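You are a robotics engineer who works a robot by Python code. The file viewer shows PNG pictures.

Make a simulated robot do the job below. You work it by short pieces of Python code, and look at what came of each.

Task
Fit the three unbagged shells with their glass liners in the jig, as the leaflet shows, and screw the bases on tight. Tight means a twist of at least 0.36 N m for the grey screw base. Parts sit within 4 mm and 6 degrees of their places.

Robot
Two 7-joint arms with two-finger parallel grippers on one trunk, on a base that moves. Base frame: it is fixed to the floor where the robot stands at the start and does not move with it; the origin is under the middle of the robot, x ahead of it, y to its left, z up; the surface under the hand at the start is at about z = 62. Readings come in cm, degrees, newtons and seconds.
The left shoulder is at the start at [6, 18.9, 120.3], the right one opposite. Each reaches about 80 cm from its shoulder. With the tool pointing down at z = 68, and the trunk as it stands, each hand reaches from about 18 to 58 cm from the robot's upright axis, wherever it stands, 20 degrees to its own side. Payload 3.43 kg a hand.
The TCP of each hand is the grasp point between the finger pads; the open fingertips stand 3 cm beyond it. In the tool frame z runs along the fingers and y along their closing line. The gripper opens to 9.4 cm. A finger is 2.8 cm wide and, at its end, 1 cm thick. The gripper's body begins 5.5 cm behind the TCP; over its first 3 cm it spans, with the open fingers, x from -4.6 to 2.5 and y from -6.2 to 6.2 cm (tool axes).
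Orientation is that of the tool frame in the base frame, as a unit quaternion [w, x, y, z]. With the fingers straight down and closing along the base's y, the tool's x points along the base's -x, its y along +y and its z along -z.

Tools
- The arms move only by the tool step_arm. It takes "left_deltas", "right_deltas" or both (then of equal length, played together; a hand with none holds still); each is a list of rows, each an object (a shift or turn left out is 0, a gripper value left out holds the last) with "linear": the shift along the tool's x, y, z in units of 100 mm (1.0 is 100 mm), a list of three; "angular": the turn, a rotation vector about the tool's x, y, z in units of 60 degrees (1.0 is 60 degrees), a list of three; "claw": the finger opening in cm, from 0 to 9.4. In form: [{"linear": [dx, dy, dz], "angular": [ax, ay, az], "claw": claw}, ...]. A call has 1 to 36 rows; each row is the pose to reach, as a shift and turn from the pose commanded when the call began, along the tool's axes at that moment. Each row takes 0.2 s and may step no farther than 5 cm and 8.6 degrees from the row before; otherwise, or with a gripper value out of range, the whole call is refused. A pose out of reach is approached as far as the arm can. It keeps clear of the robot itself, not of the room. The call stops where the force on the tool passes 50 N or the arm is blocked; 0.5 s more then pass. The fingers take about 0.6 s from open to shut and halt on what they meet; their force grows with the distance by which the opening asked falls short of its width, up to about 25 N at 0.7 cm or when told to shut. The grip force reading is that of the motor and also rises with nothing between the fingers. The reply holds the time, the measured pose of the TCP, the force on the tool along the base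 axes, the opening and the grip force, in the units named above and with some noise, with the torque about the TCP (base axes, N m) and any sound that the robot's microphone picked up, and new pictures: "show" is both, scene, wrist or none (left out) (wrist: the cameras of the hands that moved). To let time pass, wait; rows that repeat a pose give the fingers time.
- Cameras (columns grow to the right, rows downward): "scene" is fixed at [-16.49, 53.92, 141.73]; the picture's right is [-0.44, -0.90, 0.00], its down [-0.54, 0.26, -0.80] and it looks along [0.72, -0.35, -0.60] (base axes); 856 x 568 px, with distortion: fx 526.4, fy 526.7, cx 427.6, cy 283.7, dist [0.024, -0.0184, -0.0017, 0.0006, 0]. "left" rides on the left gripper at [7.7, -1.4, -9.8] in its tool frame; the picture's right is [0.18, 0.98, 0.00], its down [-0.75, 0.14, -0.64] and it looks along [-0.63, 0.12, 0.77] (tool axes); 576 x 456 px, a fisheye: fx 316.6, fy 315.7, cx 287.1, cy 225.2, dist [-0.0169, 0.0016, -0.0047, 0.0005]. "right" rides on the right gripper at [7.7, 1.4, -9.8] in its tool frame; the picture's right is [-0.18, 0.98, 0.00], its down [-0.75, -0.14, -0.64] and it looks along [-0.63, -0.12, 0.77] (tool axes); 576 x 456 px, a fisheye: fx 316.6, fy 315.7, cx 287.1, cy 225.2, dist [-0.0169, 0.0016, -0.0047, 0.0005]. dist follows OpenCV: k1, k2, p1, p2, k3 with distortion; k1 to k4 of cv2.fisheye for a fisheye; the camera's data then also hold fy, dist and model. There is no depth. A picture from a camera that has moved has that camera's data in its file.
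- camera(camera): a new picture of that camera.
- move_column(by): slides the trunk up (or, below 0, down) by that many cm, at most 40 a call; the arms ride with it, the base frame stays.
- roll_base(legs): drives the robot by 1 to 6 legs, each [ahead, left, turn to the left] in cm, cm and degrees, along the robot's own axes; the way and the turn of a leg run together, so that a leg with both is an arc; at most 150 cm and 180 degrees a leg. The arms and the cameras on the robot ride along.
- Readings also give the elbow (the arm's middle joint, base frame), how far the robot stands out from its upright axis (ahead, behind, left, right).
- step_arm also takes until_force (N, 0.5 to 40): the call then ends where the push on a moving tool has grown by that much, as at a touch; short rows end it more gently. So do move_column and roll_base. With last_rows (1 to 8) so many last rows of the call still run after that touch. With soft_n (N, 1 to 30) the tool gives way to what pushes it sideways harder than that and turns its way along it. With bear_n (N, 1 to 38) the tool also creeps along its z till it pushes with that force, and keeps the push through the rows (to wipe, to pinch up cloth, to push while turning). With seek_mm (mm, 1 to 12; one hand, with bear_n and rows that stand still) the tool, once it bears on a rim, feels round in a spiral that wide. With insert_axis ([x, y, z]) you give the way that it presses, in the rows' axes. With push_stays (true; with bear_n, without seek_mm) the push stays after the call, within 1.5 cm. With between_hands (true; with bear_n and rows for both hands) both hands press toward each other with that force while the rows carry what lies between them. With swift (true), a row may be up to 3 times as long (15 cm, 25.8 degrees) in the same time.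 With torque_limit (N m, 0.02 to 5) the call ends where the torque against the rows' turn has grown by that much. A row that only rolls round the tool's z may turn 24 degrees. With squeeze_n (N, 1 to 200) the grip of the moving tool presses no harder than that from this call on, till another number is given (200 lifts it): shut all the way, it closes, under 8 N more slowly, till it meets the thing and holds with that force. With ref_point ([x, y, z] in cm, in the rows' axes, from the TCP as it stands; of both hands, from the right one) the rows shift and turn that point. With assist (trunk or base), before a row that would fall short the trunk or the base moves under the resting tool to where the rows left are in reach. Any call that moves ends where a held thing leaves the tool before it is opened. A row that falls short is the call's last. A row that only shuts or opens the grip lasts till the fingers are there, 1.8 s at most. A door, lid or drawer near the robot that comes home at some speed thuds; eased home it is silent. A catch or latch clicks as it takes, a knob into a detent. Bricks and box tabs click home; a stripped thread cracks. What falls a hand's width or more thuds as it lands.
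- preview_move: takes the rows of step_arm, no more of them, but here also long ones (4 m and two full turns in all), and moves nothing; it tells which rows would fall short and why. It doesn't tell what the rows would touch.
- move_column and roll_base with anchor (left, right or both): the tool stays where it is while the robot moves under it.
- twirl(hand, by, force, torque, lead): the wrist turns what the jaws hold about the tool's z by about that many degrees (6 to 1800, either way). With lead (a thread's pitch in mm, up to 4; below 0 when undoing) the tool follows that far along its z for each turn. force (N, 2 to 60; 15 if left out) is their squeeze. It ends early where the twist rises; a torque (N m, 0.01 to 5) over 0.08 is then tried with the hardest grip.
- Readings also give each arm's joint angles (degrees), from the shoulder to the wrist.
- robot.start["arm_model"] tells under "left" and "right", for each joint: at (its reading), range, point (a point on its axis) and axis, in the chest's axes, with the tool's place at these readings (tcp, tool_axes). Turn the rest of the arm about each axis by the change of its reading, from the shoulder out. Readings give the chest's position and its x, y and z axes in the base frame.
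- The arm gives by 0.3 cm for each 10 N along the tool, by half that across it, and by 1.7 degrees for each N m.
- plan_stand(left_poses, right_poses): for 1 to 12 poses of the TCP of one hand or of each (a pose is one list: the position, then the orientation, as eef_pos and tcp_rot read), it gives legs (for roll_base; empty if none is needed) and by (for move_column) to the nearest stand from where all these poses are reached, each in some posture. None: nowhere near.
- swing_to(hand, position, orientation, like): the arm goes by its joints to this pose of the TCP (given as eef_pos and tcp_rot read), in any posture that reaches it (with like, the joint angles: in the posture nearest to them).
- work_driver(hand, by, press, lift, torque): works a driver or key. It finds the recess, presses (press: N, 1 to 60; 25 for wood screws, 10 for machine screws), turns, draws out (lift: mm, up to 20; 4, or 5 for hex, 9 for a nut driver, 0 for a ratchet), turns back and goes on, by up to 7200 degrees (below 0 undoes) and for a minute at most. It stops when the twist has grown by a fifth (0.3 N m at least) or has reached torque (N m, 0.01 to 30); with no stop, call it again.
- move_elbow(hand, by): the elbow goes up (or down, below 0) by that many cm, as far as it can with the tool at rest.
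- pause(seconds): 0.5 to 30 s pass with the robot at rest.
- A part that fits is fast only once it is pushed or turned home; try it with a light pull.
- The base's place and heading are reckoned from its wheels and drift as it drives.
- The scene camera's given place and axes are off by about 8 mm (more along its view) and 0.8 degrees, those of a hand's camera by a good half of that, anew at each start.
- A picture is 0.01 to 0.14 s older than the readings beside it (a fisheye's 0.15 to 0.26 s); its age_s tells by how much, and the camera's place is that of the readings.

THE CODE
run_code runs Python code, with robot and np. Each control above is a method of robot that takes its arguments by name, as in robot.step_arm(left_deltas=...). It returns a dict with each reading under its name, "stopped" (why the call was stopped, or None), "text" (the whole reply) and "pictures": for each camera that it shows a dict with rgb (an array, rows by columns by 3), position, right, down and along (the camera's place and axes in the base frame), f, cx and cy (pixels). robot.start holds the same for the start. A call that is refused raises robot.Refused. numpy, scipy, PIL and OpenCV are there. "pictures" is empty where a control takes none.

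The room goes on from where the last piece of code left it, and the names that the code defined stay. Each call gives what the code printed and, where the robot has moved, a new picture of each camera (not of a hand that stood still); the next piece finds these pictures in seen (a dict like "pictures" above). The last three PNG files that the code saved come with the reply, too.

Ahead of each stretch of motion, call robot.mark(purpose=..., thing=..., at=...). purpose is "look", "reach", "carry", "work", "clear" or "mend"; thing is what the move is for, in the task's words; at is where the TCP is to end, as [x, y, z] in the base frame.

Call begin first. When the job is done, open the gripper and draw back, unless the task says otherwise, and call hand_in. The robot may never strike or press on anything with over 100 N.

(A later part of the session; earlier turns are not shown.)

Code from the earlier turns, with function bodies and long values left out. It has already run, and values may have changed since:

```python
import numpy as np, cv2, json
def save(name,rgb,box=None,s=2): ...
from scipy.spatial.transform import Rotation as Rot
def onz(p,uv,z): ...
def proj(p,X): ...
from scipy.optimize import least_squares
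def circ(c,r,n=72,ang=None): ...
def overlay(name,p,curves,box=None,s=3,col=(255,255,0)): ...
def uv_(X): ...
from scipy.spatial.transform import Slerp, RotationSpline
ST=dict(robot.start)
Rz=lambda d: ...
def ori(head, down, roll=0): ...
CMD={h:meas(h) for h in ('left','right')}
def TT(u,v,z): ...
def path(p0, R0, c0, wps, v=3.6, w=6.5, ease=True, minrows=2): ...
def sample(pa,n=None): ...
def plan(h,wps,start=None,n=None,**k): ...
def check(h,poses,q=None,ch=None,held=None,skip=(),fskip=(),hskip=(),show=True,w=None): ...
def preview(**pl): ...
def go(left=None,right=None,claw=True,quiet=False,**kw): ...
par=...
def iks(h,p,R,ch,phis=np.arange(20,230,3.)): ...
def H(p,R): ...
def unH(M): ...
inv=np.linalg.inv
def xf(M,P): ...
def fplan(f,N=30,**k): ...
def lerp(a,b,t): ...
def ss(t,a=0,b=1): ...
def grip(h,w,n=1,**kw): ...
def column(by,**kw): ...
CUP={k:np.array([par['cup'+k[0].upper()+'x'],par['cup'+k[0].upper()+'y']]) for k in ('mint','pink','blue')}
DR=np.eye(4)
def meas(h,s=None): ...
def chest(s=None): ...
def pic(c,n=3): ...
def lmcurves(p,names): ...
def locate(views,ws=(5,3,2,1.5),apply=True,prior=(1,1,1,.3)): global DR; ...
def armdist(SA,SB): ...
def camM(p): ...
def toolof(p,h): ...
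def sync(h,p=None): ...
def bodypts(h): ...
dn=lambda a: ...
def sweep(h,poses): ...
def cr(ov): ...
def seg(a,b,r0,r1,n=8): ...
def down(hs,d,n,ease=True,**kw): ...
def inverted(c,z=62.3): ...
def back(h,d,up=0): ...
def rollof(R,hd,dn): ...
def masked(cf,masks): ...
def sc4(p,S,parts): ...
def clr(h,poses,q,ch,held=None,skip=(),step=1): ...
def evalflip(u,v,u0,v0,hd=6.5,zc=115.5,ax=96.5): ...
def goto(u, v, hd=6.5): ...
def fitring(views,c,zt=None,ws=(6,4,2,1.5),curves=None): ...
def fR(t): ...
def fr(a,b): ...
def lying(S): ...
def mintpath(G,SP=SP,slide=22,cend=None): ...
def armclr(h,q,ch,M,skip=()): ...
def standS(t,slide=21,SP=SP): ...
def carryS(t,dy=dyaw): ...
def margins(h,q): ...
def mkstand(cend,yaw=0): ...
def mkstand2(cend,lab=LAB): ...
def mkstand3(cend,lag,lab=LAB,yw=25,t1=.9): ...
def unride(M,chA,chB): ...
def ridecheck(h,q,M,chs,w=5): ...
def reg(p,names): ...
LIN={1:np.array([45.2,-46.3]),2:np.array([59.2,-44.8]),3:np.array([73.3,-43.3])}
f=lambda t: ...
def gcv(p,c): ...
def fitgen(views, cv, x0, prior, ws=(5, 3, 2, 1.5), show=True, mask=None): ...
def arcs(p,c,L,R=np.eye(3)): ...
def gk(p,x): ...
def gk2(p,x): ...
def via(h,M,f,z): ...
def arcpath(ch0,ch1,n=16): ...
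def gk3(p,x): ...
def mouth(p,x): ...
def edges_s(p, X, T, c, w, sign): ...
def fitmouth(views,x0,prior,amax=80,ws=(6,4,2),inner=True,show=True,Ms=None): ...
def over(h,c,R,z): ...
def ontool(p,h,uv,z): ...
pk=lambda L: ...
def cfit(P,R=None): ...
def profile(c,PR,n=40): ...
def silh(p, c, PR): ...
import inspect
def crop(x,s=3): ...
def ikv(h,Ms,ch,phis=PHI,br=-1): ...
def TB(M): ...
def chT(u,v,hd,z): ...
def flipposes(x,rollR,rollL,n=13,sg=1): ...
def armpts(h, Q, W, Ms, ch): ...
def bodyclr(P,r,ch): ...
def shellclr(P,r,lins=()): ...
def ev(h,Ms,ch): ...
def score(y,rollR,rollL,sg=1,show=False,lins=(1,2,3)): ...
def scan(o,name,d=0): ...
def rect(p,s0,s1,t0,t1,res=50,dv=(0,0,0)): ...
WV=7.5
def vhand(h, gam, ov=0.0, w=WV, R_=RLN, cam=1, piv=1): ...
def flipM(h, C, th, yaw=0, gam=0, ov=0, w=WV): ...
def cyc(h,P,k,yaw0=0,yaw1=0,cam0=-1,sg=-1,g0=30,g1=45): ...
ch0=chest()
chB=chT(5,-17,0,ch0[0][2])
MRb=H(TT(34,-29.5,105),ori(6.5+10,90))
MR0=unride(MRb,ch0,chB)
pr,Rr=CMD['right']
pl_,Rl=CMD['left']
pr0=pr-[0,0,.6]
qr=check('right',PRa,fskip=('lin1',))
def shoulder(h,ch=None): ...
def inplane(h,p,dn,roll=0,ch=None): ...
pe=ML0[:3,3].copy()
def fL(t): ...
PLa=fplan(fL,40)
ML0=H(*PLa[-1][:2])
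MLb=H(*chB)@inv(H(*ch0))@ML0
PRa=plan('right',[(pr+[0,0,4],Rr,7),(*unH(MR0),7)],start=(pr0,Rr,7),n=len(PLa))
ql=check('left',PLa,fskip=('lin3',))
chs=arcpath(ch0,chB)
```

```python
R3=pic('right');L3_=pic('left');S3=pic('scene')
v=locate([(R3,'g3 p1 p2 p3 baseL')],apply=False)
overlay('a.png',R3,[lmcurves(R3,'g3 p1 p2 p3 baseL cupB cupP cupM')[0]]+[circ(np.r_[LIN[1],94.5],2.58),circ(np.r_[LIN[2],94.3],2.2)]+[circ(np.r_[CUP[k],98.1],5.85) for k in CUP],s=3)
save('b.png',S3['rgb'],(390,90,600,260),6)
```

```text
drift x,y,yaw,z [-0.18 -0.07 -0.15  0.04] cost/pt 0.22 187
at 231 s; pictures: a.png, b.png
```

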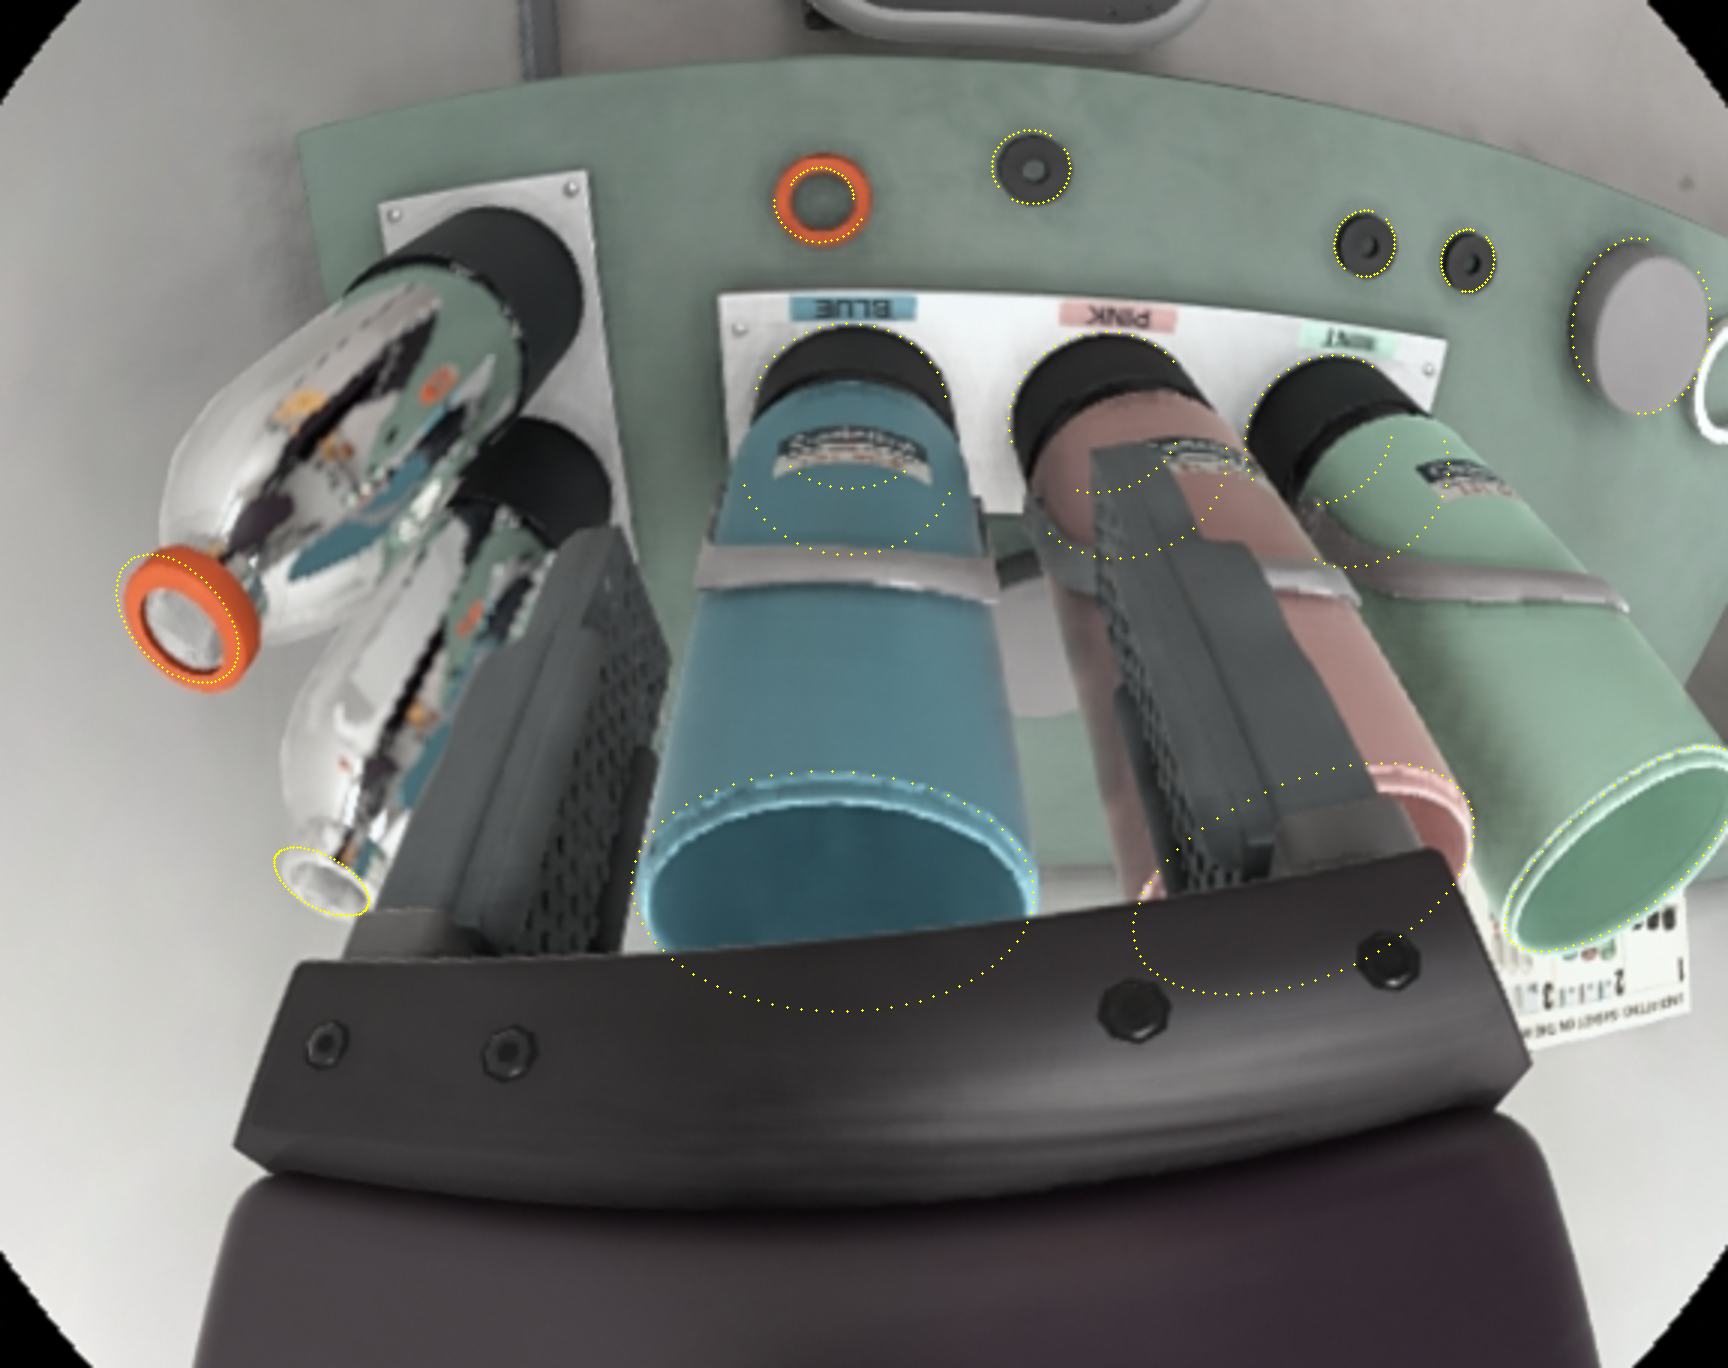

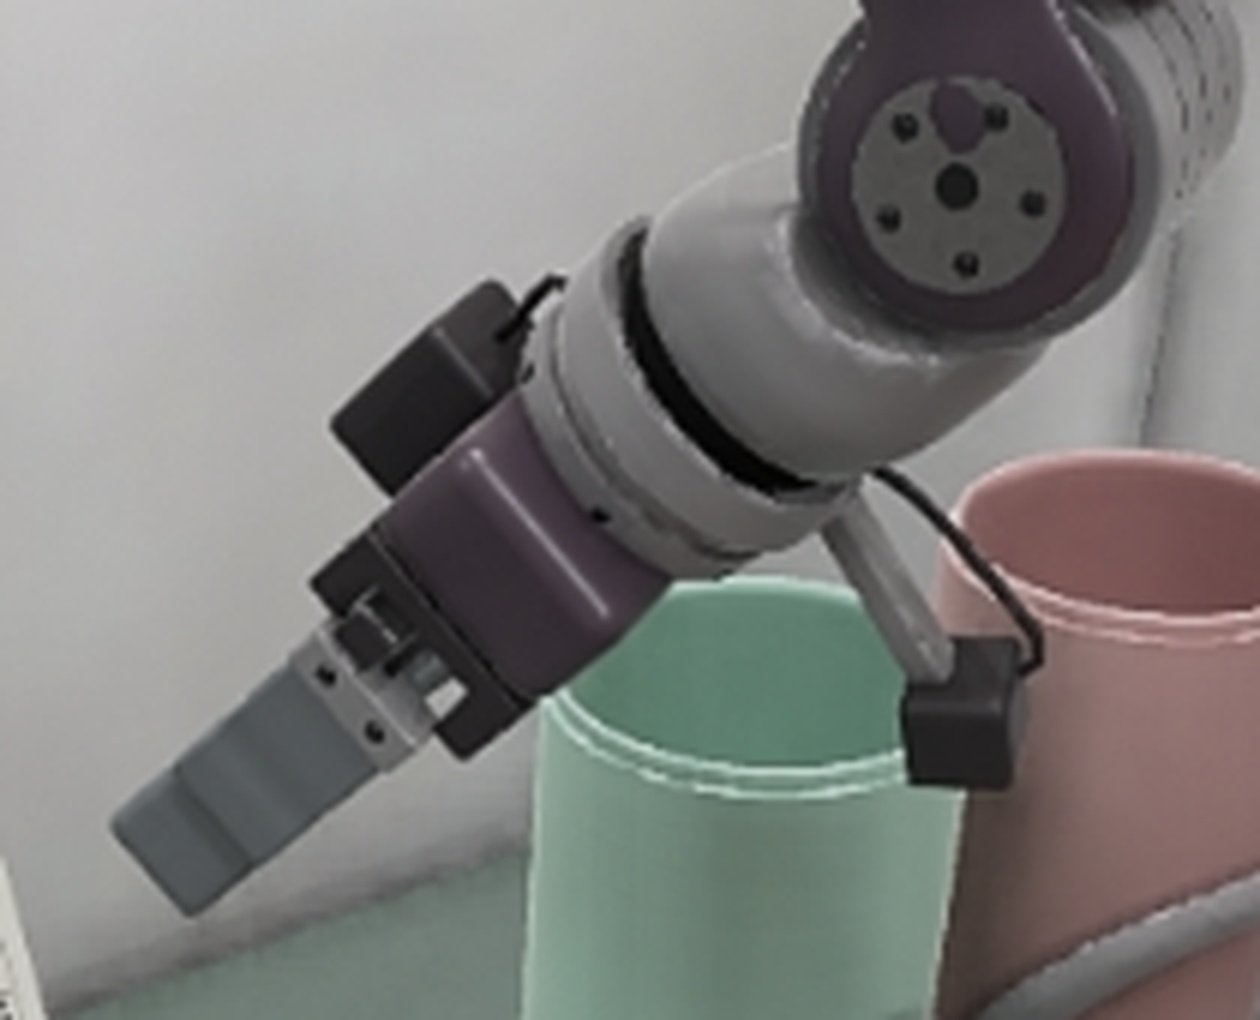

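```python
v=locate([(R3,'g3 p1 p2 p3 baseL')]);sync('left');sync('right')
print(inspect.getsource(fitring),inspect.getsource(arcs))
chC=(chest()[0]*[1,1,0]+[0,0,118],chest()[1]);dz=118-chest()[0][2]
G3=np.array([par['g3x'],par['g3y']]);RG=ori(6.5+3,90)
PK=np.array([33.3,-14.]);ZTB=62.0
def cradleM(h,C,gam,ov=0,yaw=0,cam=-1,w=WV): return TB(H(np.array(C,float),Rz(yaw))@vhand(h,gam,ov,w,cam=cam))
MLs=cradleM('left',[*PK,72],35,-5)
pr,Rr=CMD['right'];pl_,Rl=CMD['left'];pr=pr+[0,0,dz];pl_=pl_+[0,0,dz]
PLa=plan('left',[(TT(35,13,84),ori(6.5-30,42),7.5),(*unH(MLs),7.5)],start=(pl_,Rl,7.5))
PRa=plan('right',[(TT(34.5,-31,80),RG,7),(over('right',G3,RG,69),RG,7)],start=(pr,Rr,7),n=len(PLa))
check('left',PLa,ch=chC);check('right',PRa,ch=chC)
print(ridecheck('right',ST['right_joint angles'],H(*CMD['right']),[chest(),chC],7),ridecheck('left',ST['left_joint angles'],H(*CMD['left']),[chest(),chC],7.5))
check('right',[(over('right',G3,RG,65),RG,7)],ch=chC,skip=('table',))
```

```text
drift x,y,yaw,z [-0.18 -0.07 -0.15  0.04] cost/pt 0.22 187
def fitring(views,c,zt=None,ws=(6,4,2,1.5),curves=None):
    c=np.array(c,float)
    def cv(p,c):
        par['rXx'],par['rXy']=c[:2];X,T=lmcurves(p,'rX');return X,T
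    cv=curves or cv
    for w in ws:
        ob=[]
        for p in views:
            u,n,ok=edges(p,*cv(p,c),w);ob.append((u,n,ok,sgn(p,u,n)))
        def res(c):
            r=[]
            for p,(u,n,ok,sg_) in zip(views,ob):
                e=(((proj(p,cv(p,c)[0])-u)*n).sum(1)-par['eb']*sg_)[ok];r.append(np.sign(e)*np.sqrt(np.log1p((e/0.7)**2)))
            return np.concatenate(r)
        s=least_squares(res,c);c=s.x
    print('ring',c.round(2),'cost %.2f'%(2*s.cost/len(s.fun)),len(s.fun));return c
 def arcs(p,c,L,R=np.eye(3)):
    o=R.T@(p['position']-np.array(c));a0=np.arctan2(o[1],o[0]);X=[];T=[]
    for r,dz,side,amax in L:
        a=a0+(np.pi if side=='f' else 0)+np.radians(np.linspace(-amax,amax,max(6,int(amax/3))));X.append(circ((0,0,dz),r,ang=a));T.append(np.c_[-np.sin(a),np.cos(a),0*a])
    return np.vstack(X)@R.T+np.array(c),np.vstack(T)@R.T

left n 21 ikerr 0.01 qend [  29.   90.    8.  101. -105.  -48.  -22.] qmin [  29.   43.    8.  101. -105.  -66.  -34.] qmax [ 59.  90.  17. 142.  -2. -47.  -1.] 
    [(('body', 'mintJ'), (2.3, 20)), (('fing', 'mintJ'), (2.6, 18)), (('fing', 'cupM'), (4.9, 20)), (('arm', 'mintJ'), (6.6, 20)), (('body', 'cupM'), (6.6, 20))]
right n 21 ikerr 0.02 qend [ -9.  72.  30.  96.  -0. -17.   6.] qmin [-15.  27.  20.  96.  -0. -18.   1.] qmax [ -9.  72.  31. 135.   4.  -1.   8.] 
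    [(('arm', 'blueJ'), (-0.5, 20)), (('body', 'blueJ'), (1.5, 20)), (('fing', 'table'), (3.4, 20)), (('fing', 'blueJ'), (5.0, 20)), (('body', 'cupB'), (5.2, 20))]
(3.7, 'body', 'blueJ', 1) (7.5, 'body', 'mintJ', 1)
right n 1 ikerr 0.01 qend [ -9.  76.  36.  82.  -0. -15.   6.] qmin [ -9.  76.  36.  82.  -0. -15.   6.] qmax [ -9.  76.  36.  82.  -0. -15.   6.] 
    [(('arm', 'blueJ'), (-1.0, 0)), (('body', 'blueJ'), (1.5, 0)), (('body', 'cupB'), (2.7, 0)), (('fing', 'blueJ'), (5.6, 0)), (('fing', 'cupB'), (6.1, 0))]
at 231 s; pictures: none, as the robot has not moved
```

```python
for zc in (120,123,125,127,129.5):
    ch=(chest()[0]*[1,1,0]+[0,0,zc],chest()[1]);M=H(over('right',G3,RG,65),RG)
    L=[(round(q[1:4].sum()),q[1:4].round(0).tolist(),armclr('right',q,ch,M,('table',))) for m,q in iks('right',*unH(M),ch,np.arange(150,215,8.)) if abs(q[4])<90 and m>-3]
    print(zc,sorted(L))
    m,Q,W=ikv('left',[cradleM('left',[*PK,70],35)],ch);print('  left V',m.max().round(0),Q[0,m.argmax()].round(0))
```

```text
120 [(174, [62.0, 88.0, 24.0], (1.5, 'b_blueJ')), (182, [65.0, 71.0, 45.0], (1.5, 'b_blueJ')), (190, [74.0, 50.0, 66.0], (0.1, 'blueJ')), (198, [91.0, 13.0, 93.0], (-1.7, 'blueJ'))]
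  left V 29.0 [  19.   71.   66.   48. -104.  -53.   -7.]
123 [(174, [72.0, 81.0, 20.0], (1.5, 'b_blueJ')), (182, [75.0, 65.0, 42.0], (1.5, 'b_blueJ')), (190, [83.0, 43.0, 64.0], (0.1, 'blueJ'))]
  left V 33.0 [  19.   81.   59.   46. -104.  -53.   -7.]
125 [(174, [79.0, 76.0, 18.0], (1.5, 'b_blueJ')), (182, [82.0, 60.0, 40.0], (1.5, 'b_blueJ')), (190, [90.0, 36.0, 64.0], (0.1, 'blueJ'))]
  left V 28.0 [  19.   86.   62.   34. -107.  -54.   -3.]
127 [(174, [87.0, 70.0, 18.0], (1.5, 'b_blueJ')), (182, [89.0, 54.0, 39.0], (1.5, 'b_blueJ')), (190, [98.0, 28.0, 64.0], (0.1, 'blueJ'))]
  left V 21.0 [  19.   93.   55.   34. -107.  -54.   -3.]
129.5 [(174, [96.0, 61.0, 18.0], (1.5, 'b_blueJ')), (182, [98.0, 44.0, 40.0], (1.5, 'b_blueJ')), (190, [110.0, 11.0, 68.0], (0.1, 'blueJ'))]
  left V 13.0 [  19.  101.   53.   24. -110.  -56.    2.]
at 231 s; pictures: none, as the robot has not moved
```

```python
column(125-chest()[0][2]);sync('left');sync('right')
PLa=plan('left',[(TT(34,14,86),ori(6.5-30,42),7.5),(*unH(MLs),7.5)])
PRa=plan('right',[(TT(34,-31,84),RG,7),(over('right',G3,RG,71)-TT(1,0,0),RG,7)],n=len(PLa))
check('left',PLa);check('right',PRa);preview(left=PLa,right=PRa)
```

```text
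t 232.1 stopped: None
  left [40.3, 23.15, 101.2] F [-0.1, 0.2, -0.5] T [0.02, 0.02, 0.0] w 7.46 g 0.1 q [28.2, 42.3, 11.0, 142.2, 0.3, -57.7, 0.2]
  right [36.64, -25.9, 100.37] F [-0.3, 0.2, -0.3] T [-0.02, 0.01, -0.03] w 6.98 g 0.1 q [-15.3, 26.0, 19.3, 135.8, 4.1, -1.1, 1.0]
[6.82, -16.05, 125.11]
left n 21 ikerr 0.02 qend [  29.  104.    5.   86. -109.  -49.  -17.] qmin [  29.   44.    5.   86. -109.  -68.  -35.] qmax [ 63. 104.  18. 141.  -3. -46.  -1.] 
    [(('body', 'mintJ'), (2.3, 20)), (('fing', 'mintJ'), (2.9, 18)), (('fing', 'cupM'), (4.9, 20)), (('arm', 'mintJ'), (6.6, 20)), (('body', 'cupM'), (6.6, 20))]
right n 21 ikerr 0.01 qend [ -9.  83.  28.  87.  -0. -18.   6.] qmin [-15.  27.  21.  87.  -0. -20.   3.] qmax [ -9.  83.  31. 134.   2.  -2.   8.] 
    [(('arm', 'blueJ'), (1.1, 20)), (('body', 'blueJ'), (2.5, 20)), (('fing', 'table'), (5.4, 20)), (('fing', 'blueJ'), (6.0, 20)), (('fing', 'cupB'), (7.1, 19))]
every row is in reach
at 232 s; pictures: scene, right, left
```

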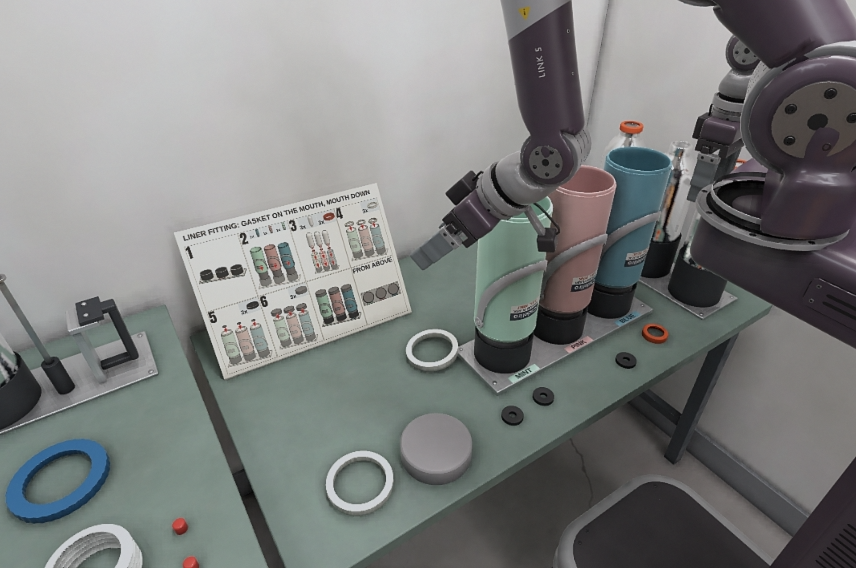

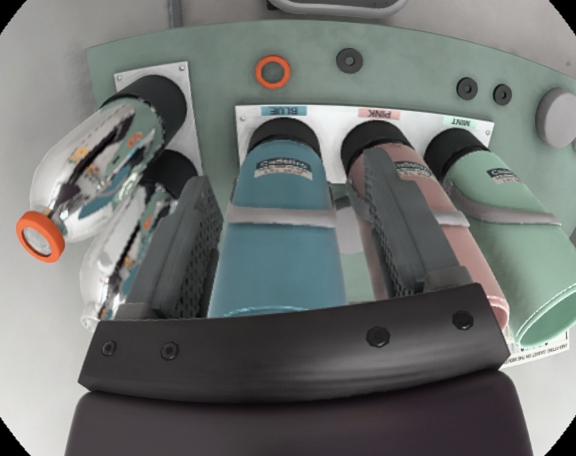

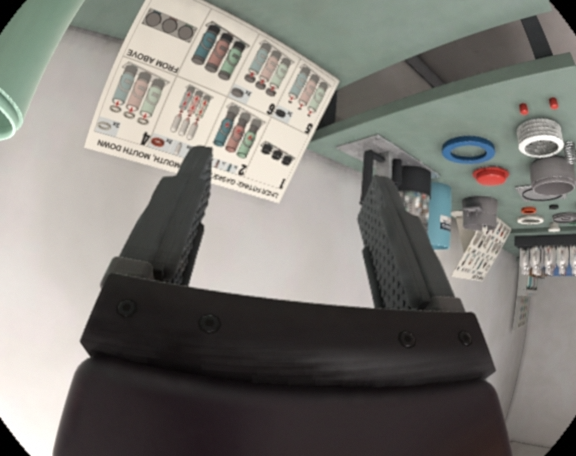

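```python
PLa=plan('left',[(TT(32,13,86),ori(6.5-35,42),7.5),(*unH(MLs),7.5)])
PRa=plan('right',[(TT(34,-31,84),RG,7),(over('right',G3,RG,71)-TT(1,0,0),RG,7)],n=len(PLa))
check('left',PLa)
robot.mark(purpose='reach',thing='third orange gasket',at=[39.2,-27.6,65])
r=go(left=PLa+PLa[-1:],right=PRa+PRa[-1:]);print(r['chest position'])
R4=pic('right');L4_=pic('left')
x=fitgen([R4],gk3,[*G3,63.0,2.55,1.75],[1,1,.05,.05,.05])
overlay('a.png',R4,[gk3(R4,x)[0]],box=(150,20,430,260),s=4)
```

```text
left n 21 ikerr 0.00 qend [  29.  104.    4.   86. -109.  -49.  -17.] qmin [  29.   44.    4.   86. -109.  -68.  -38.] qmax [ 67. 104.  19. 142.  -3. -45.  -1.] 
    [(('body', 'mintJ'), (2.3, 20)), (('fing', 'mintJ'), (3.0, 20)), (('fing', 'cupM'), (4.9, 20)), (('arm', 'mintJ'), (6.6, 20)), (('body', 'cupM'), (6.6, 20))]
t 237.5 stopped: None
  left [33.67, 1.42, 74.09] F [0.4, 0.4, 0.4] T [0.02, 0.02, 0.03] w 7.46 g 0.1 q [29.5, 94.0, 17.3, 83.6, -108.7, -48.9, -17.2]
  right [38.15, -28.07, 71.08] F [-0.6, -0.2, 0.1] T [0.0, 0.0, 0.01] w 6.98 g 0.0 q [-9.1, 77.0, 31.3, 89.7, 0.1, -18.0, 5.8]
  | left joints allow a turn about the tool's z of: [160.0, -190.0]
  | right joints allow a turn about the tool's z of: [160.0, -170.0]
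[6.91, -15.94, 123.04]
fit [ 39.21 -27.5   63.     2.56   1.75] cost 0.08 58
at 238 s; pictures: scene, right, left, a.png
```

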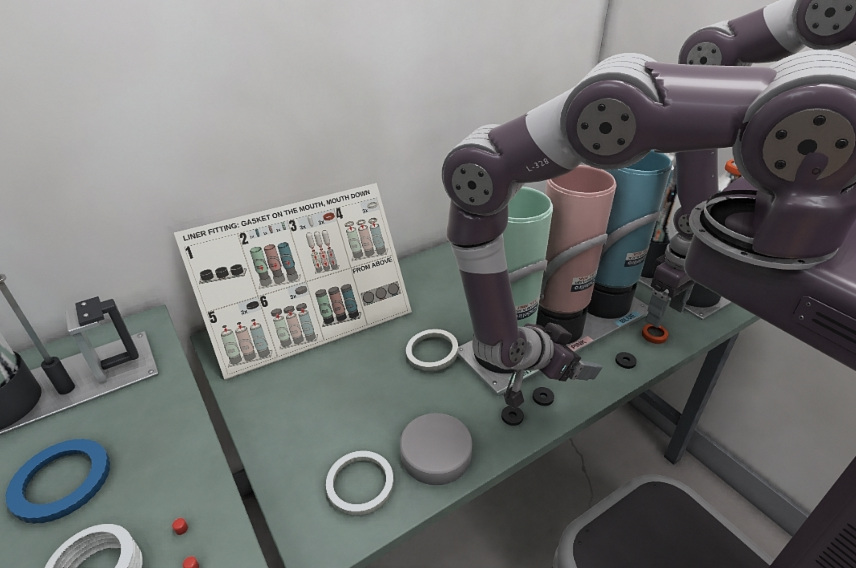

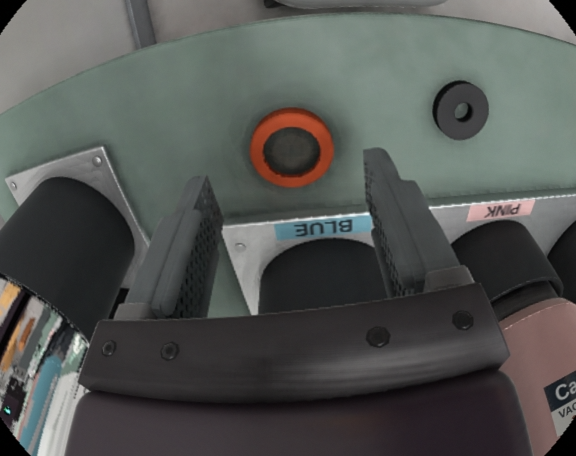

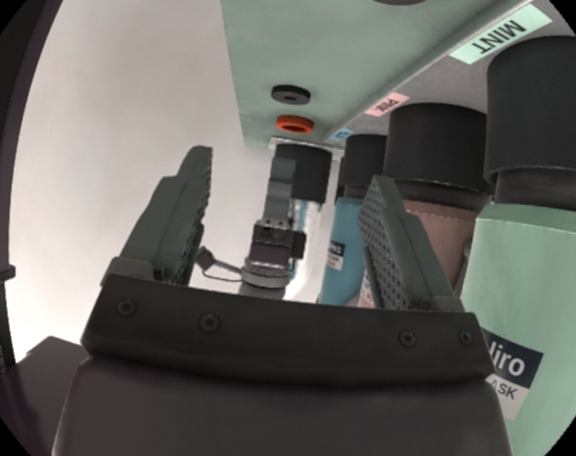

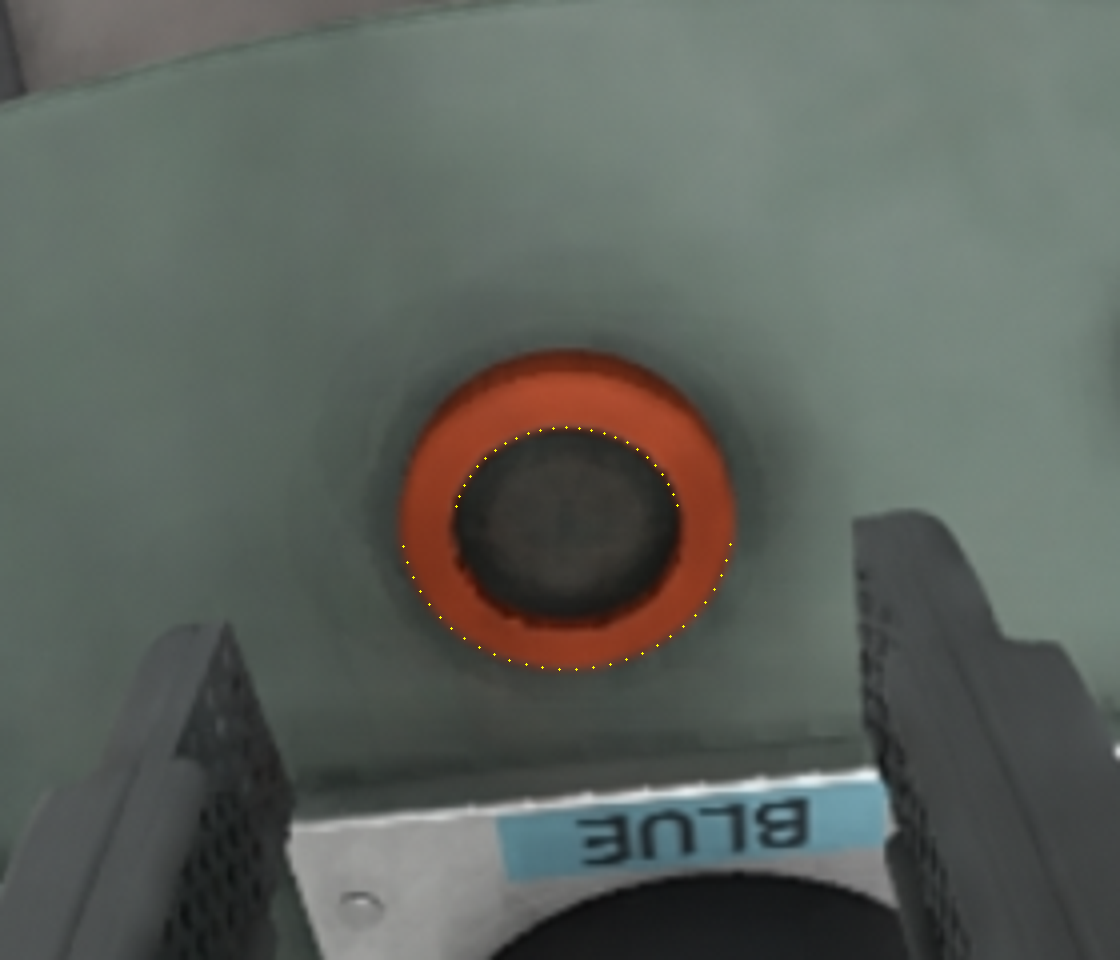

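```python
RG2=ori(6.5+3,86);G3=x[:2].copy();pg=np.r_[G3,62.97]-RG2@np.array([-.04,0,2.1]);print(pg)
sync('right',R4)
r=go(right=plan('right',[(pg+[0,0,2.5],RG2,6.6),(pg+[0,0,.6],RG2,6.4)]))
r=down(['right'],1.0,8,ease=False,until_force=3)
print(meas('right')[0])
```

```text
[ 39.03003421 -27.52676475  65.06209425]
t 238.9 stopped: None
  right [38.87, -27.93, 65.5] F [0.1, -0.5, -0.4] T [0.0, 0.03, -0.01] w 6.38 g 0.0 q [-9.4, 88.2, 30.2, 78.6, 1.3, -21.2, 5.4]
  | right joints allow a turn about the tool's z of: [160.0, -170.0]
t 240.6 stopped: stopped in row 6 (right hand): the force on the tool changed by as much as was asked; the commanded pose now lies on the row's line, as far along as the tool got
  right [38.88, -27.97, 65.13] F [-0.3, -0.1, 0.7] T [0.01, -0.02, 0.03] w 6.38 g 0.0 q [-9.3, 89.1, 29.9, 77.6, 1.2, -21.0, 5.3]
  | right joints allow a turn about the tool's z of: [160.0, -170.0]
  | stopped in row 6 (right hand): the force on the tool changed by as much as was asked; the commanded pose now lies on the row's line, as far along as the tool got
[ 38.96014906 -27.47992783  65.13      ]
at 241 s; pictures: scene, right
```

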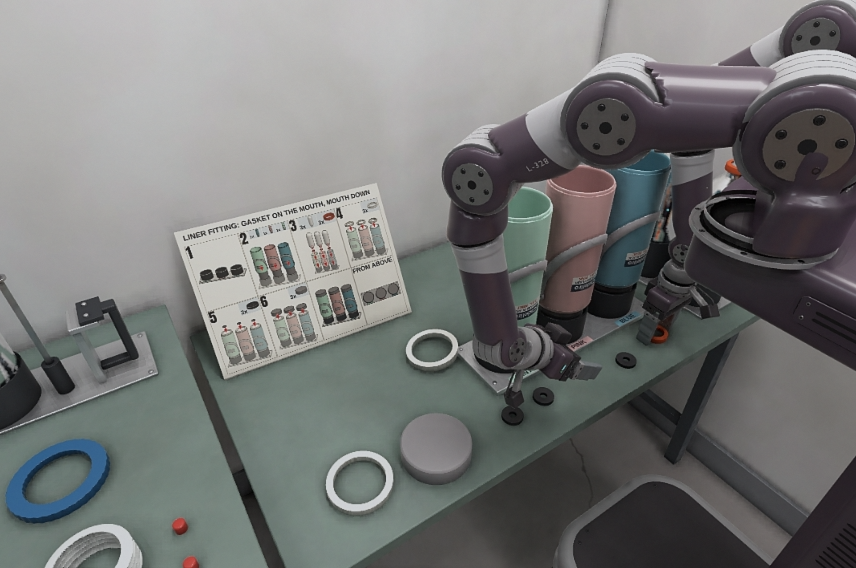

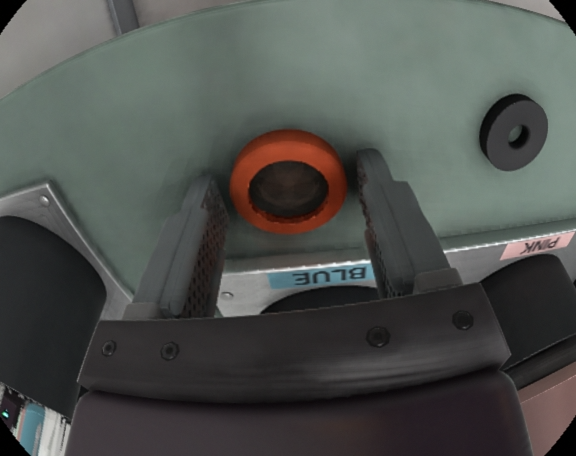

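```python
CMD['right']=(CMD['right'][0]*[1,1,0]+[0,0,65.1],CMD['right'][1])
r=grip('right',0);Rg=pic('right')
xg=fitgen([Rg],gk3,[*G3,62.97,2.56,1.75],[1,1,.02,.05,.05]);Mt=toolof(Rg,'right');gt=xf(inv(Mt),[xg[:3]])[0];print('gasket top in tool',gt.round(2))
p0,R0=CMD['right'];pe=np.r_[LIN[2],100.0]
pa=path(p0,R0,0,[(p0+[0,0,3],R0,0),(TT(33.5,-34,85),R0,0),(TT(37,-41,101),R0,0),(TT(47,-48.5,103),R0,0),(pe,R0,0)],v=4.2)
PRa=sample(pa);n=len(PRa)
PRa=[(p,Slerp([0,1],Rot.from_matrix([R0,inplane('right',p,86)]))(ss(i/n,0,.3)).as_matrix(),0) for i,(p,_,c) in enumerate(PRa)]
check('right',PRa,w=5.1,fskip=('table',));preview(right=PRa)
```

```text
t 241.5 stopped: None
  right [38.85, -27.96, 65.14] F [0.4, 0.4, 1.2] T [-0.09, 0.01, 0.02] w 5.01 g 25.2 q [-9.1, 89.1, 30.0, 77.6, 0.7, -21.2, 5.7]
  | right joints allow a turn about the tool's z of: [160.0, -170.0]
fit [ 39.33 -27.49  62.97   2.6    1.79] cost 0.24 58
gasket top in tool [-0.19 -0.05  2.29]
right n 17 ikerr 0.02 qend [20. 47.  6. 93.  0. 31. -0.] qmin [ -9.  21.   6.  80.  -1. -26.  -0.] qmax [ 20.  87.  37. 133.   1.  31.   5.] 
    [(('arm', 'blueJ'), (0.3, 0)), (('body', 'blueJ'), (2.1, 1)), (('fing', 'lin2'), (2.1, 16)), (('body', 'cupB'), (3.9, 0)), (('fing', 'lin1'), (4.6, 11))]
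every row is in reach
at 242 s; pictures: scene, right
```

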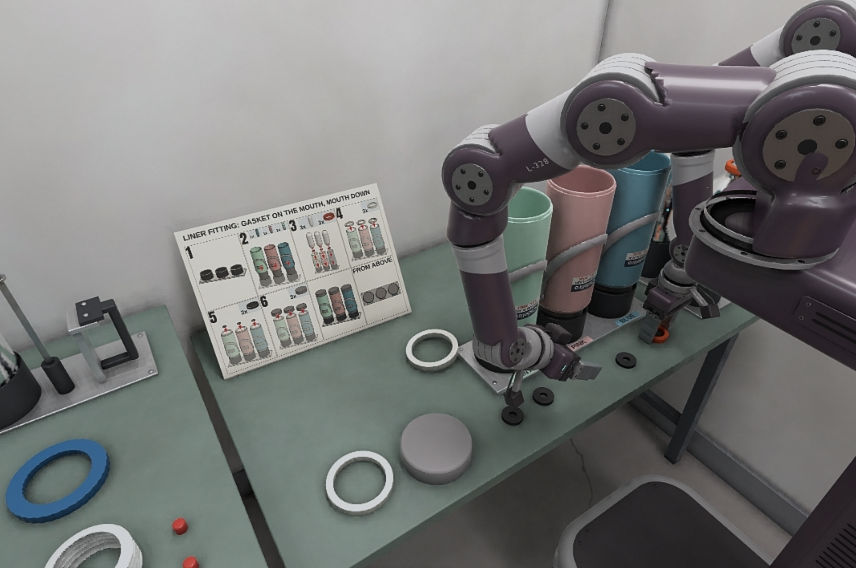

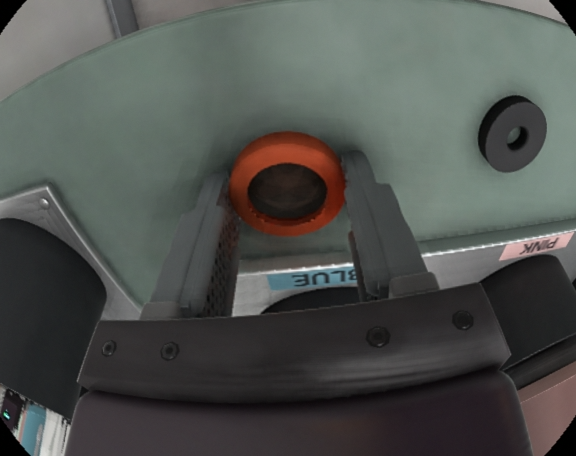

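```python
pe=np.r_[LIN[2],102.0]
pa=path(p0,R0,0,[(p0+[0,0,3]-TT(.5,0,0),R0,0),(TT(33.5,-34,85),R0,0),(TT(37,-41,101),R0,0),(TT(47,-48.5,103.5),R0,0),(pe,R0,0)],v=4.0)
PRa=sample(pa);n=len(PRa)
PRa=[(p,Slerp([0,1],Rot.from_matrix([R0,inplane('right',p,86)]))(ss(i/n,0,.3)).as_matrix(),0) for i,(p,_,c) in enumerate(PRa)]
robot.mark(purpose='carry',thing='orange gasket onto liner 2',at=[*map(float,LIN[2]),96.6])
r=go(right=PRa+PRa[-1:]*2,claw=False)
R5=pic('right');xm=fitmouth([R5],[*LIN[2],94.3,2.2,1.82],[1,1,.03,.03,.03])
overlay('a.png',R5,[circ(xm[:3],xm[3],36),circ(xm[:3],xm[4],36)],box=(190,40,390,260),s=5)
Mt=toolof(R5,'right');xg=fitgen([R5],gk3,[*xf(Mt,[gt])[0],2.6,1.79],[1,1,.02,.03,.03]);print(xf(inv(Mt),[xg[:3]]).round(2))
```

```text
t 246.2 stopped: None
  right [59.08, -45.94, 101.89] F [-0.6, -0.6, -0.1] T [0.0, 0.02, 0.0] w 5.01 g 24.9 q [20.4, 47.1, 1.8, 95.1, 0.6, 31.9, -0.9]
  | right joints allow a turn about the tool's z of: [170.0, -170.0]
mouth [ 59.4  -44.93  94.3    2.2    1.82] cost 0.00 6
fit [ 59.88 -45.36  99.77   2.59   1.79] cost 0.34 58
[[-0.16 -0.05  2.28]]
at 246 s; pictures: scene, right, a.png
```

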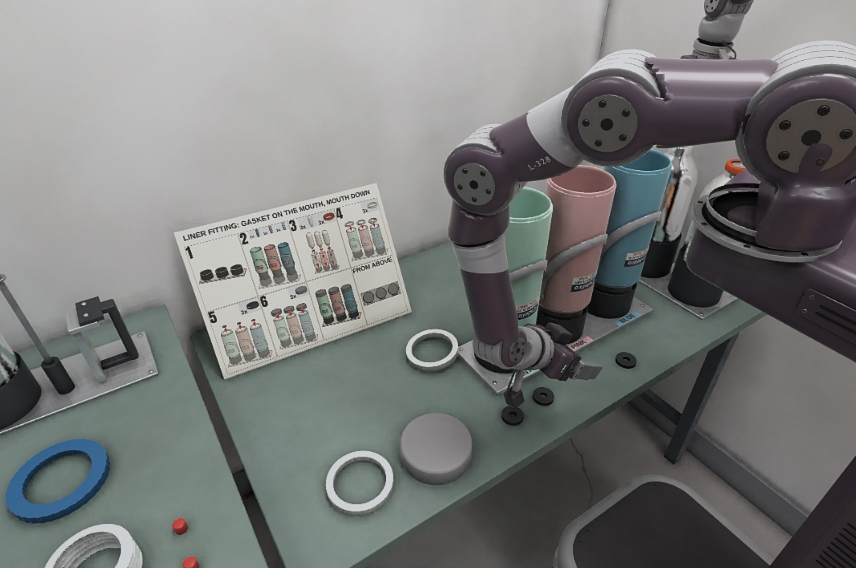

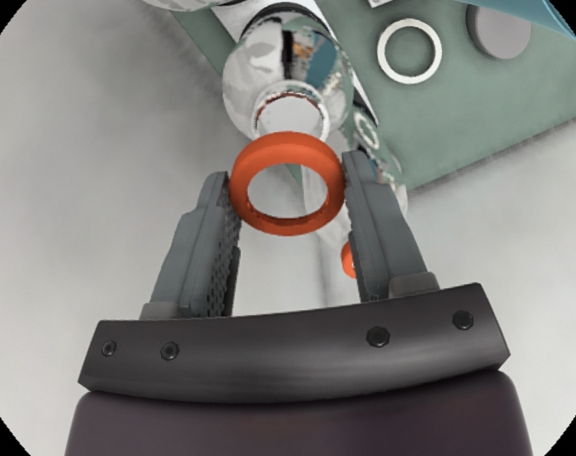

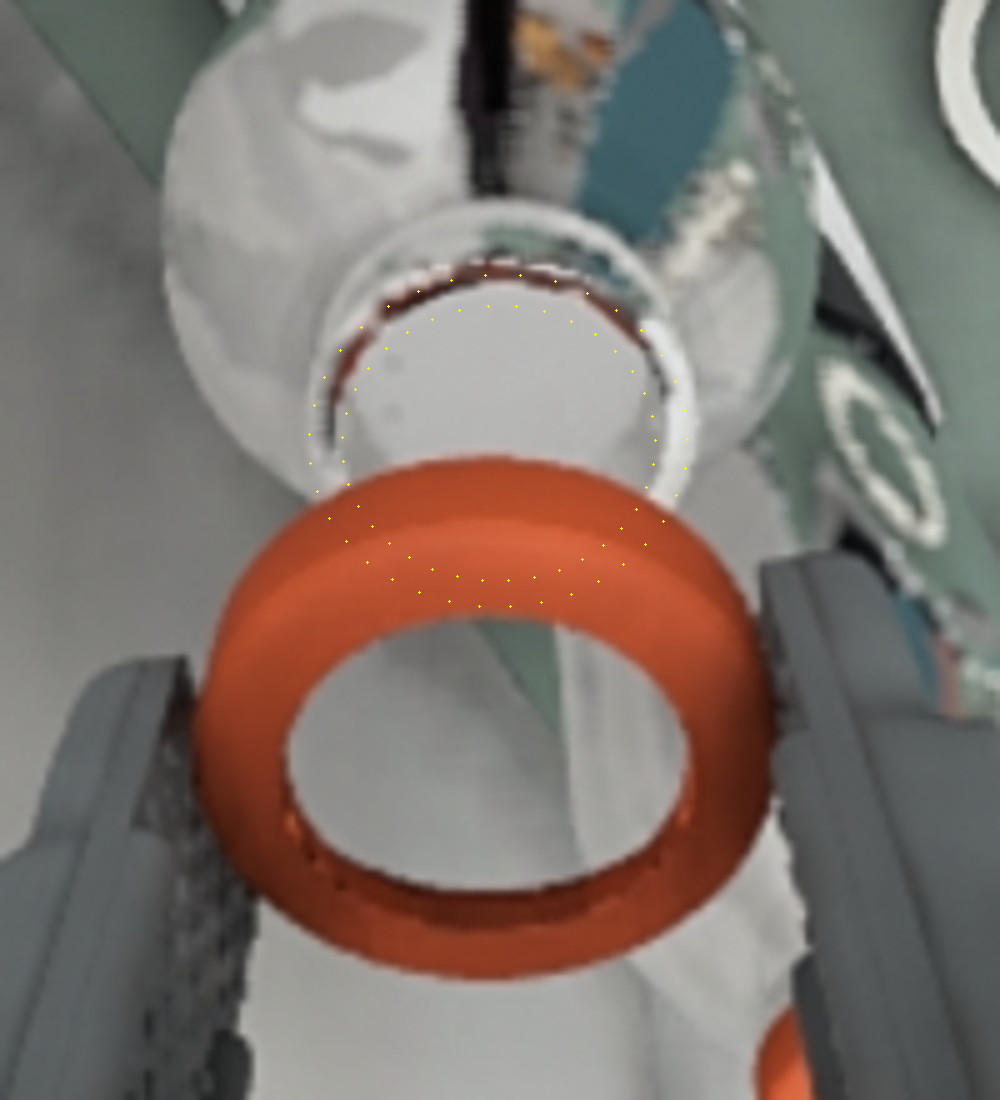

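```python
def px(pts,box,s): return (np.array(pts,float)+.5)/s-.5+np.array(box[:2])
box=(190,40,390,260)
po=px([(311,440),(697,432),(500,256),(385,300),(620,295)],box,5);pi_=px([(336,440),(668,430),(500,282),(400,316),(600,311)],box,5)
for z in (94.0,94.3):
    Xo=onz(R5,po,z);Xi=onz(R5,pi_,z)
    s=least_squares(lambda x:np.r_[np.linalg.norm(Xo[:,:2]-x[:2],axis=1)-x[2],np.linalg.norm(Xi[:,:2]-x[:2],axis=1)-x[3]],[*LIN[2],2.2,1.82]);print(z,s.x.round(2),s.fun.round(2))
# second view: earlier picture from the side
for p,nm in ((R3,'b.png'),):
    xm=fitmouth([p],[*LIN[2],94.3,2.2,1.82],[1,1,.03,.03,.03]);u=proj(p,xm[:3]);overlay(nm,p,[circ(xm[:3],2.2,36),circ(np.r_[s.x[:2],94.3],2.2,72)],box=(int(u[0]-30),int(u[1]-30),int(u[0]+30),int(u[1]+30)),s=12)
save('c.png',R5['rgb'],(240,70,340,150),10)
```

```text
94.0 [ 59.42 -44.86   2.26   1.96] [ 0.    0.02  0.04 -0.04 -0.02  0.01 -0.02  0.02 -0.   -0.01]
94.3 [ 59.28 -44.81   2.22   1.93] [ 0.    0.02  0.03 -0.04 -0.02  0.01 -0.02  0.02 -0.   -0.01]
mouth [ 59.37 -44.79  94.3    2.21   1.8 ] cost 0.80 42
at 246 s; pictures: b.png, c.png
```

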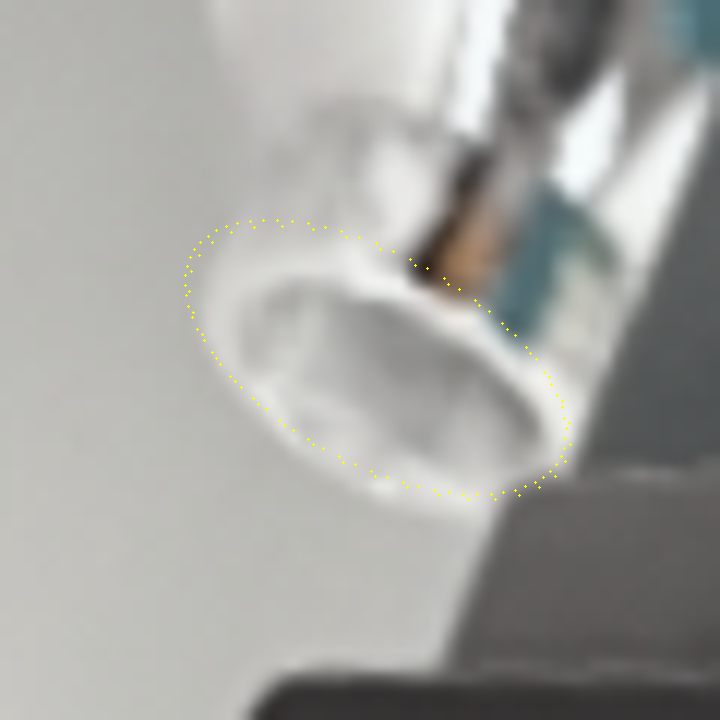

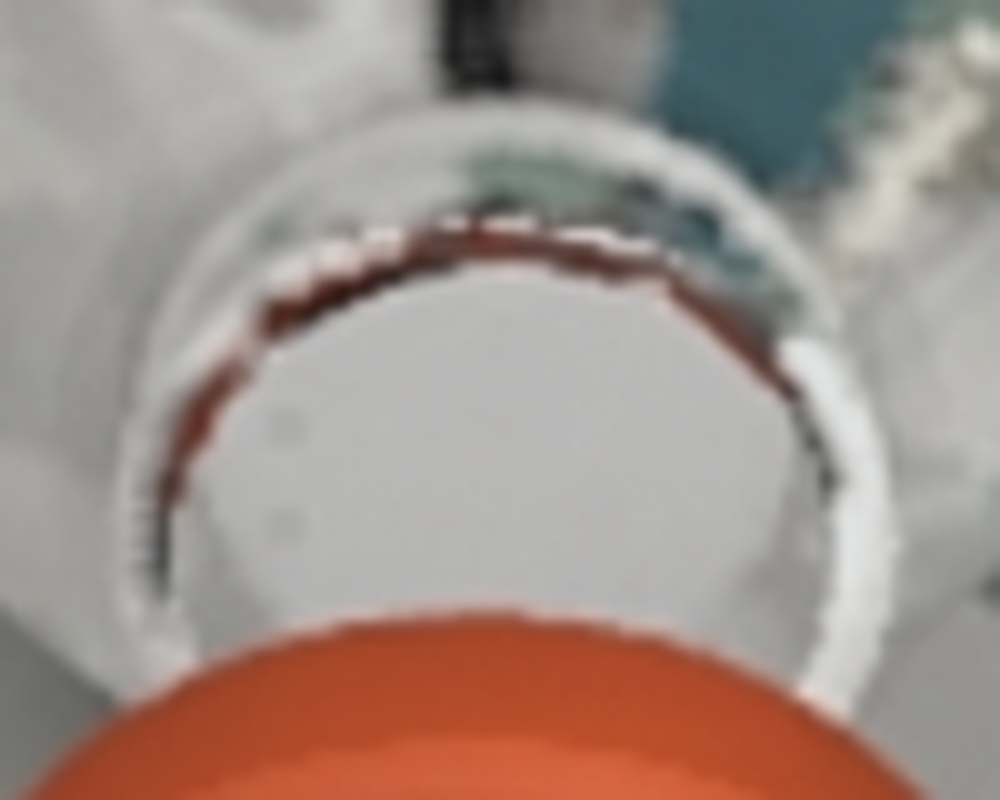

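```python
pb=px([(158,560),(185,450),(290,315),(400,262),(510,243),(620,270),(730,335),(800,410),(830,475)],(240,70),10)
Xb=onz(R5,pb,94.28);s=least_squares(lambda x:np.linalg.norm(Xb[:,:2]-x[:2],axis=1)-x[2],[*LIN[2],2.0]);print(s.x.round(2),s.fun.round(2))
ps=px([(118,540),(125,440),(130,640),(898,540),(885,630),(885,450)],(240,70),10);Xs=onz(R5,ps,94.11);print(np.linalg.norm(Xs[:,:2]-s.x[:2],axis=1).round(2))
print(R5['position'],LIN[2])
```

```text
[ 59.19 -44.82   1.95] [ 0.01 -0.03 -0.    0.    0.04 -0.01 -0.03  0.    0.01]
[2.21 2.26 2.25 2.33 2.35 2.31]
[ 51.74335766 -41.89885041 110.97668413] [ 59.36 -45.  ]
at 246 s; pictures: none, as the robot has not moved
```

```python
LIN[2]=np.array([59.25,-44.83]);sync('right',R5);Rq=CMD['right'][1];gt=np.array([-.17,-.05,2.25])
Rq=inplane('right',np.r_[LIN[2],97],86);pt=np.r_[LIN[2],95.25]-Rq@gt;print(pt)
r=go(right=plan('right',[(pt+[0,0,2],Rq,0),(pt+[0,0,.35],Rq,0)]),claw=False)
robot.mark(purpose='work',thing='orange gasket onto liner 2',at=[*map(float,LIN[2]),96.7])
r=go(right=[(*CMD['right'],0)]*2,claw=False,bear_n=8,seek_mm=3,insert_axis=[float(a) for a in Rq.T@[0,0,-1]])
```

```text
[ 58.94401283 -44.70550548  97.48266051]
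t 247.3 stopped: None
  right [58.54, -45.39, 97.62] F [0.2, -0.3, 0.4] T [0.0, 0.03, -0.02] w 5.01 g 24.5 q [19.9, 50.7, 4.6, 95.0, 0.7, 25.6, -0.5]
  | right joints allow a turn about the tool's z of: [170.0, -170.0]
t 264.1 stopped: None
  right [58.69, -45.57, 96.87] F [-0.6, 1.1, 8.9] T [0.06, 0.12, -0.03] w 4.96 g 24.7 q [19.9, 51.3, 6.1, 93.2, 0.1, 25.1, -0.9]
  | right joints allow a turn about the tool's z of: [170.0, -170.0]
  | the right tool went since the first touch: [0.14, -0.1, -0.56]
at 264 s; pictures: scene, right
```

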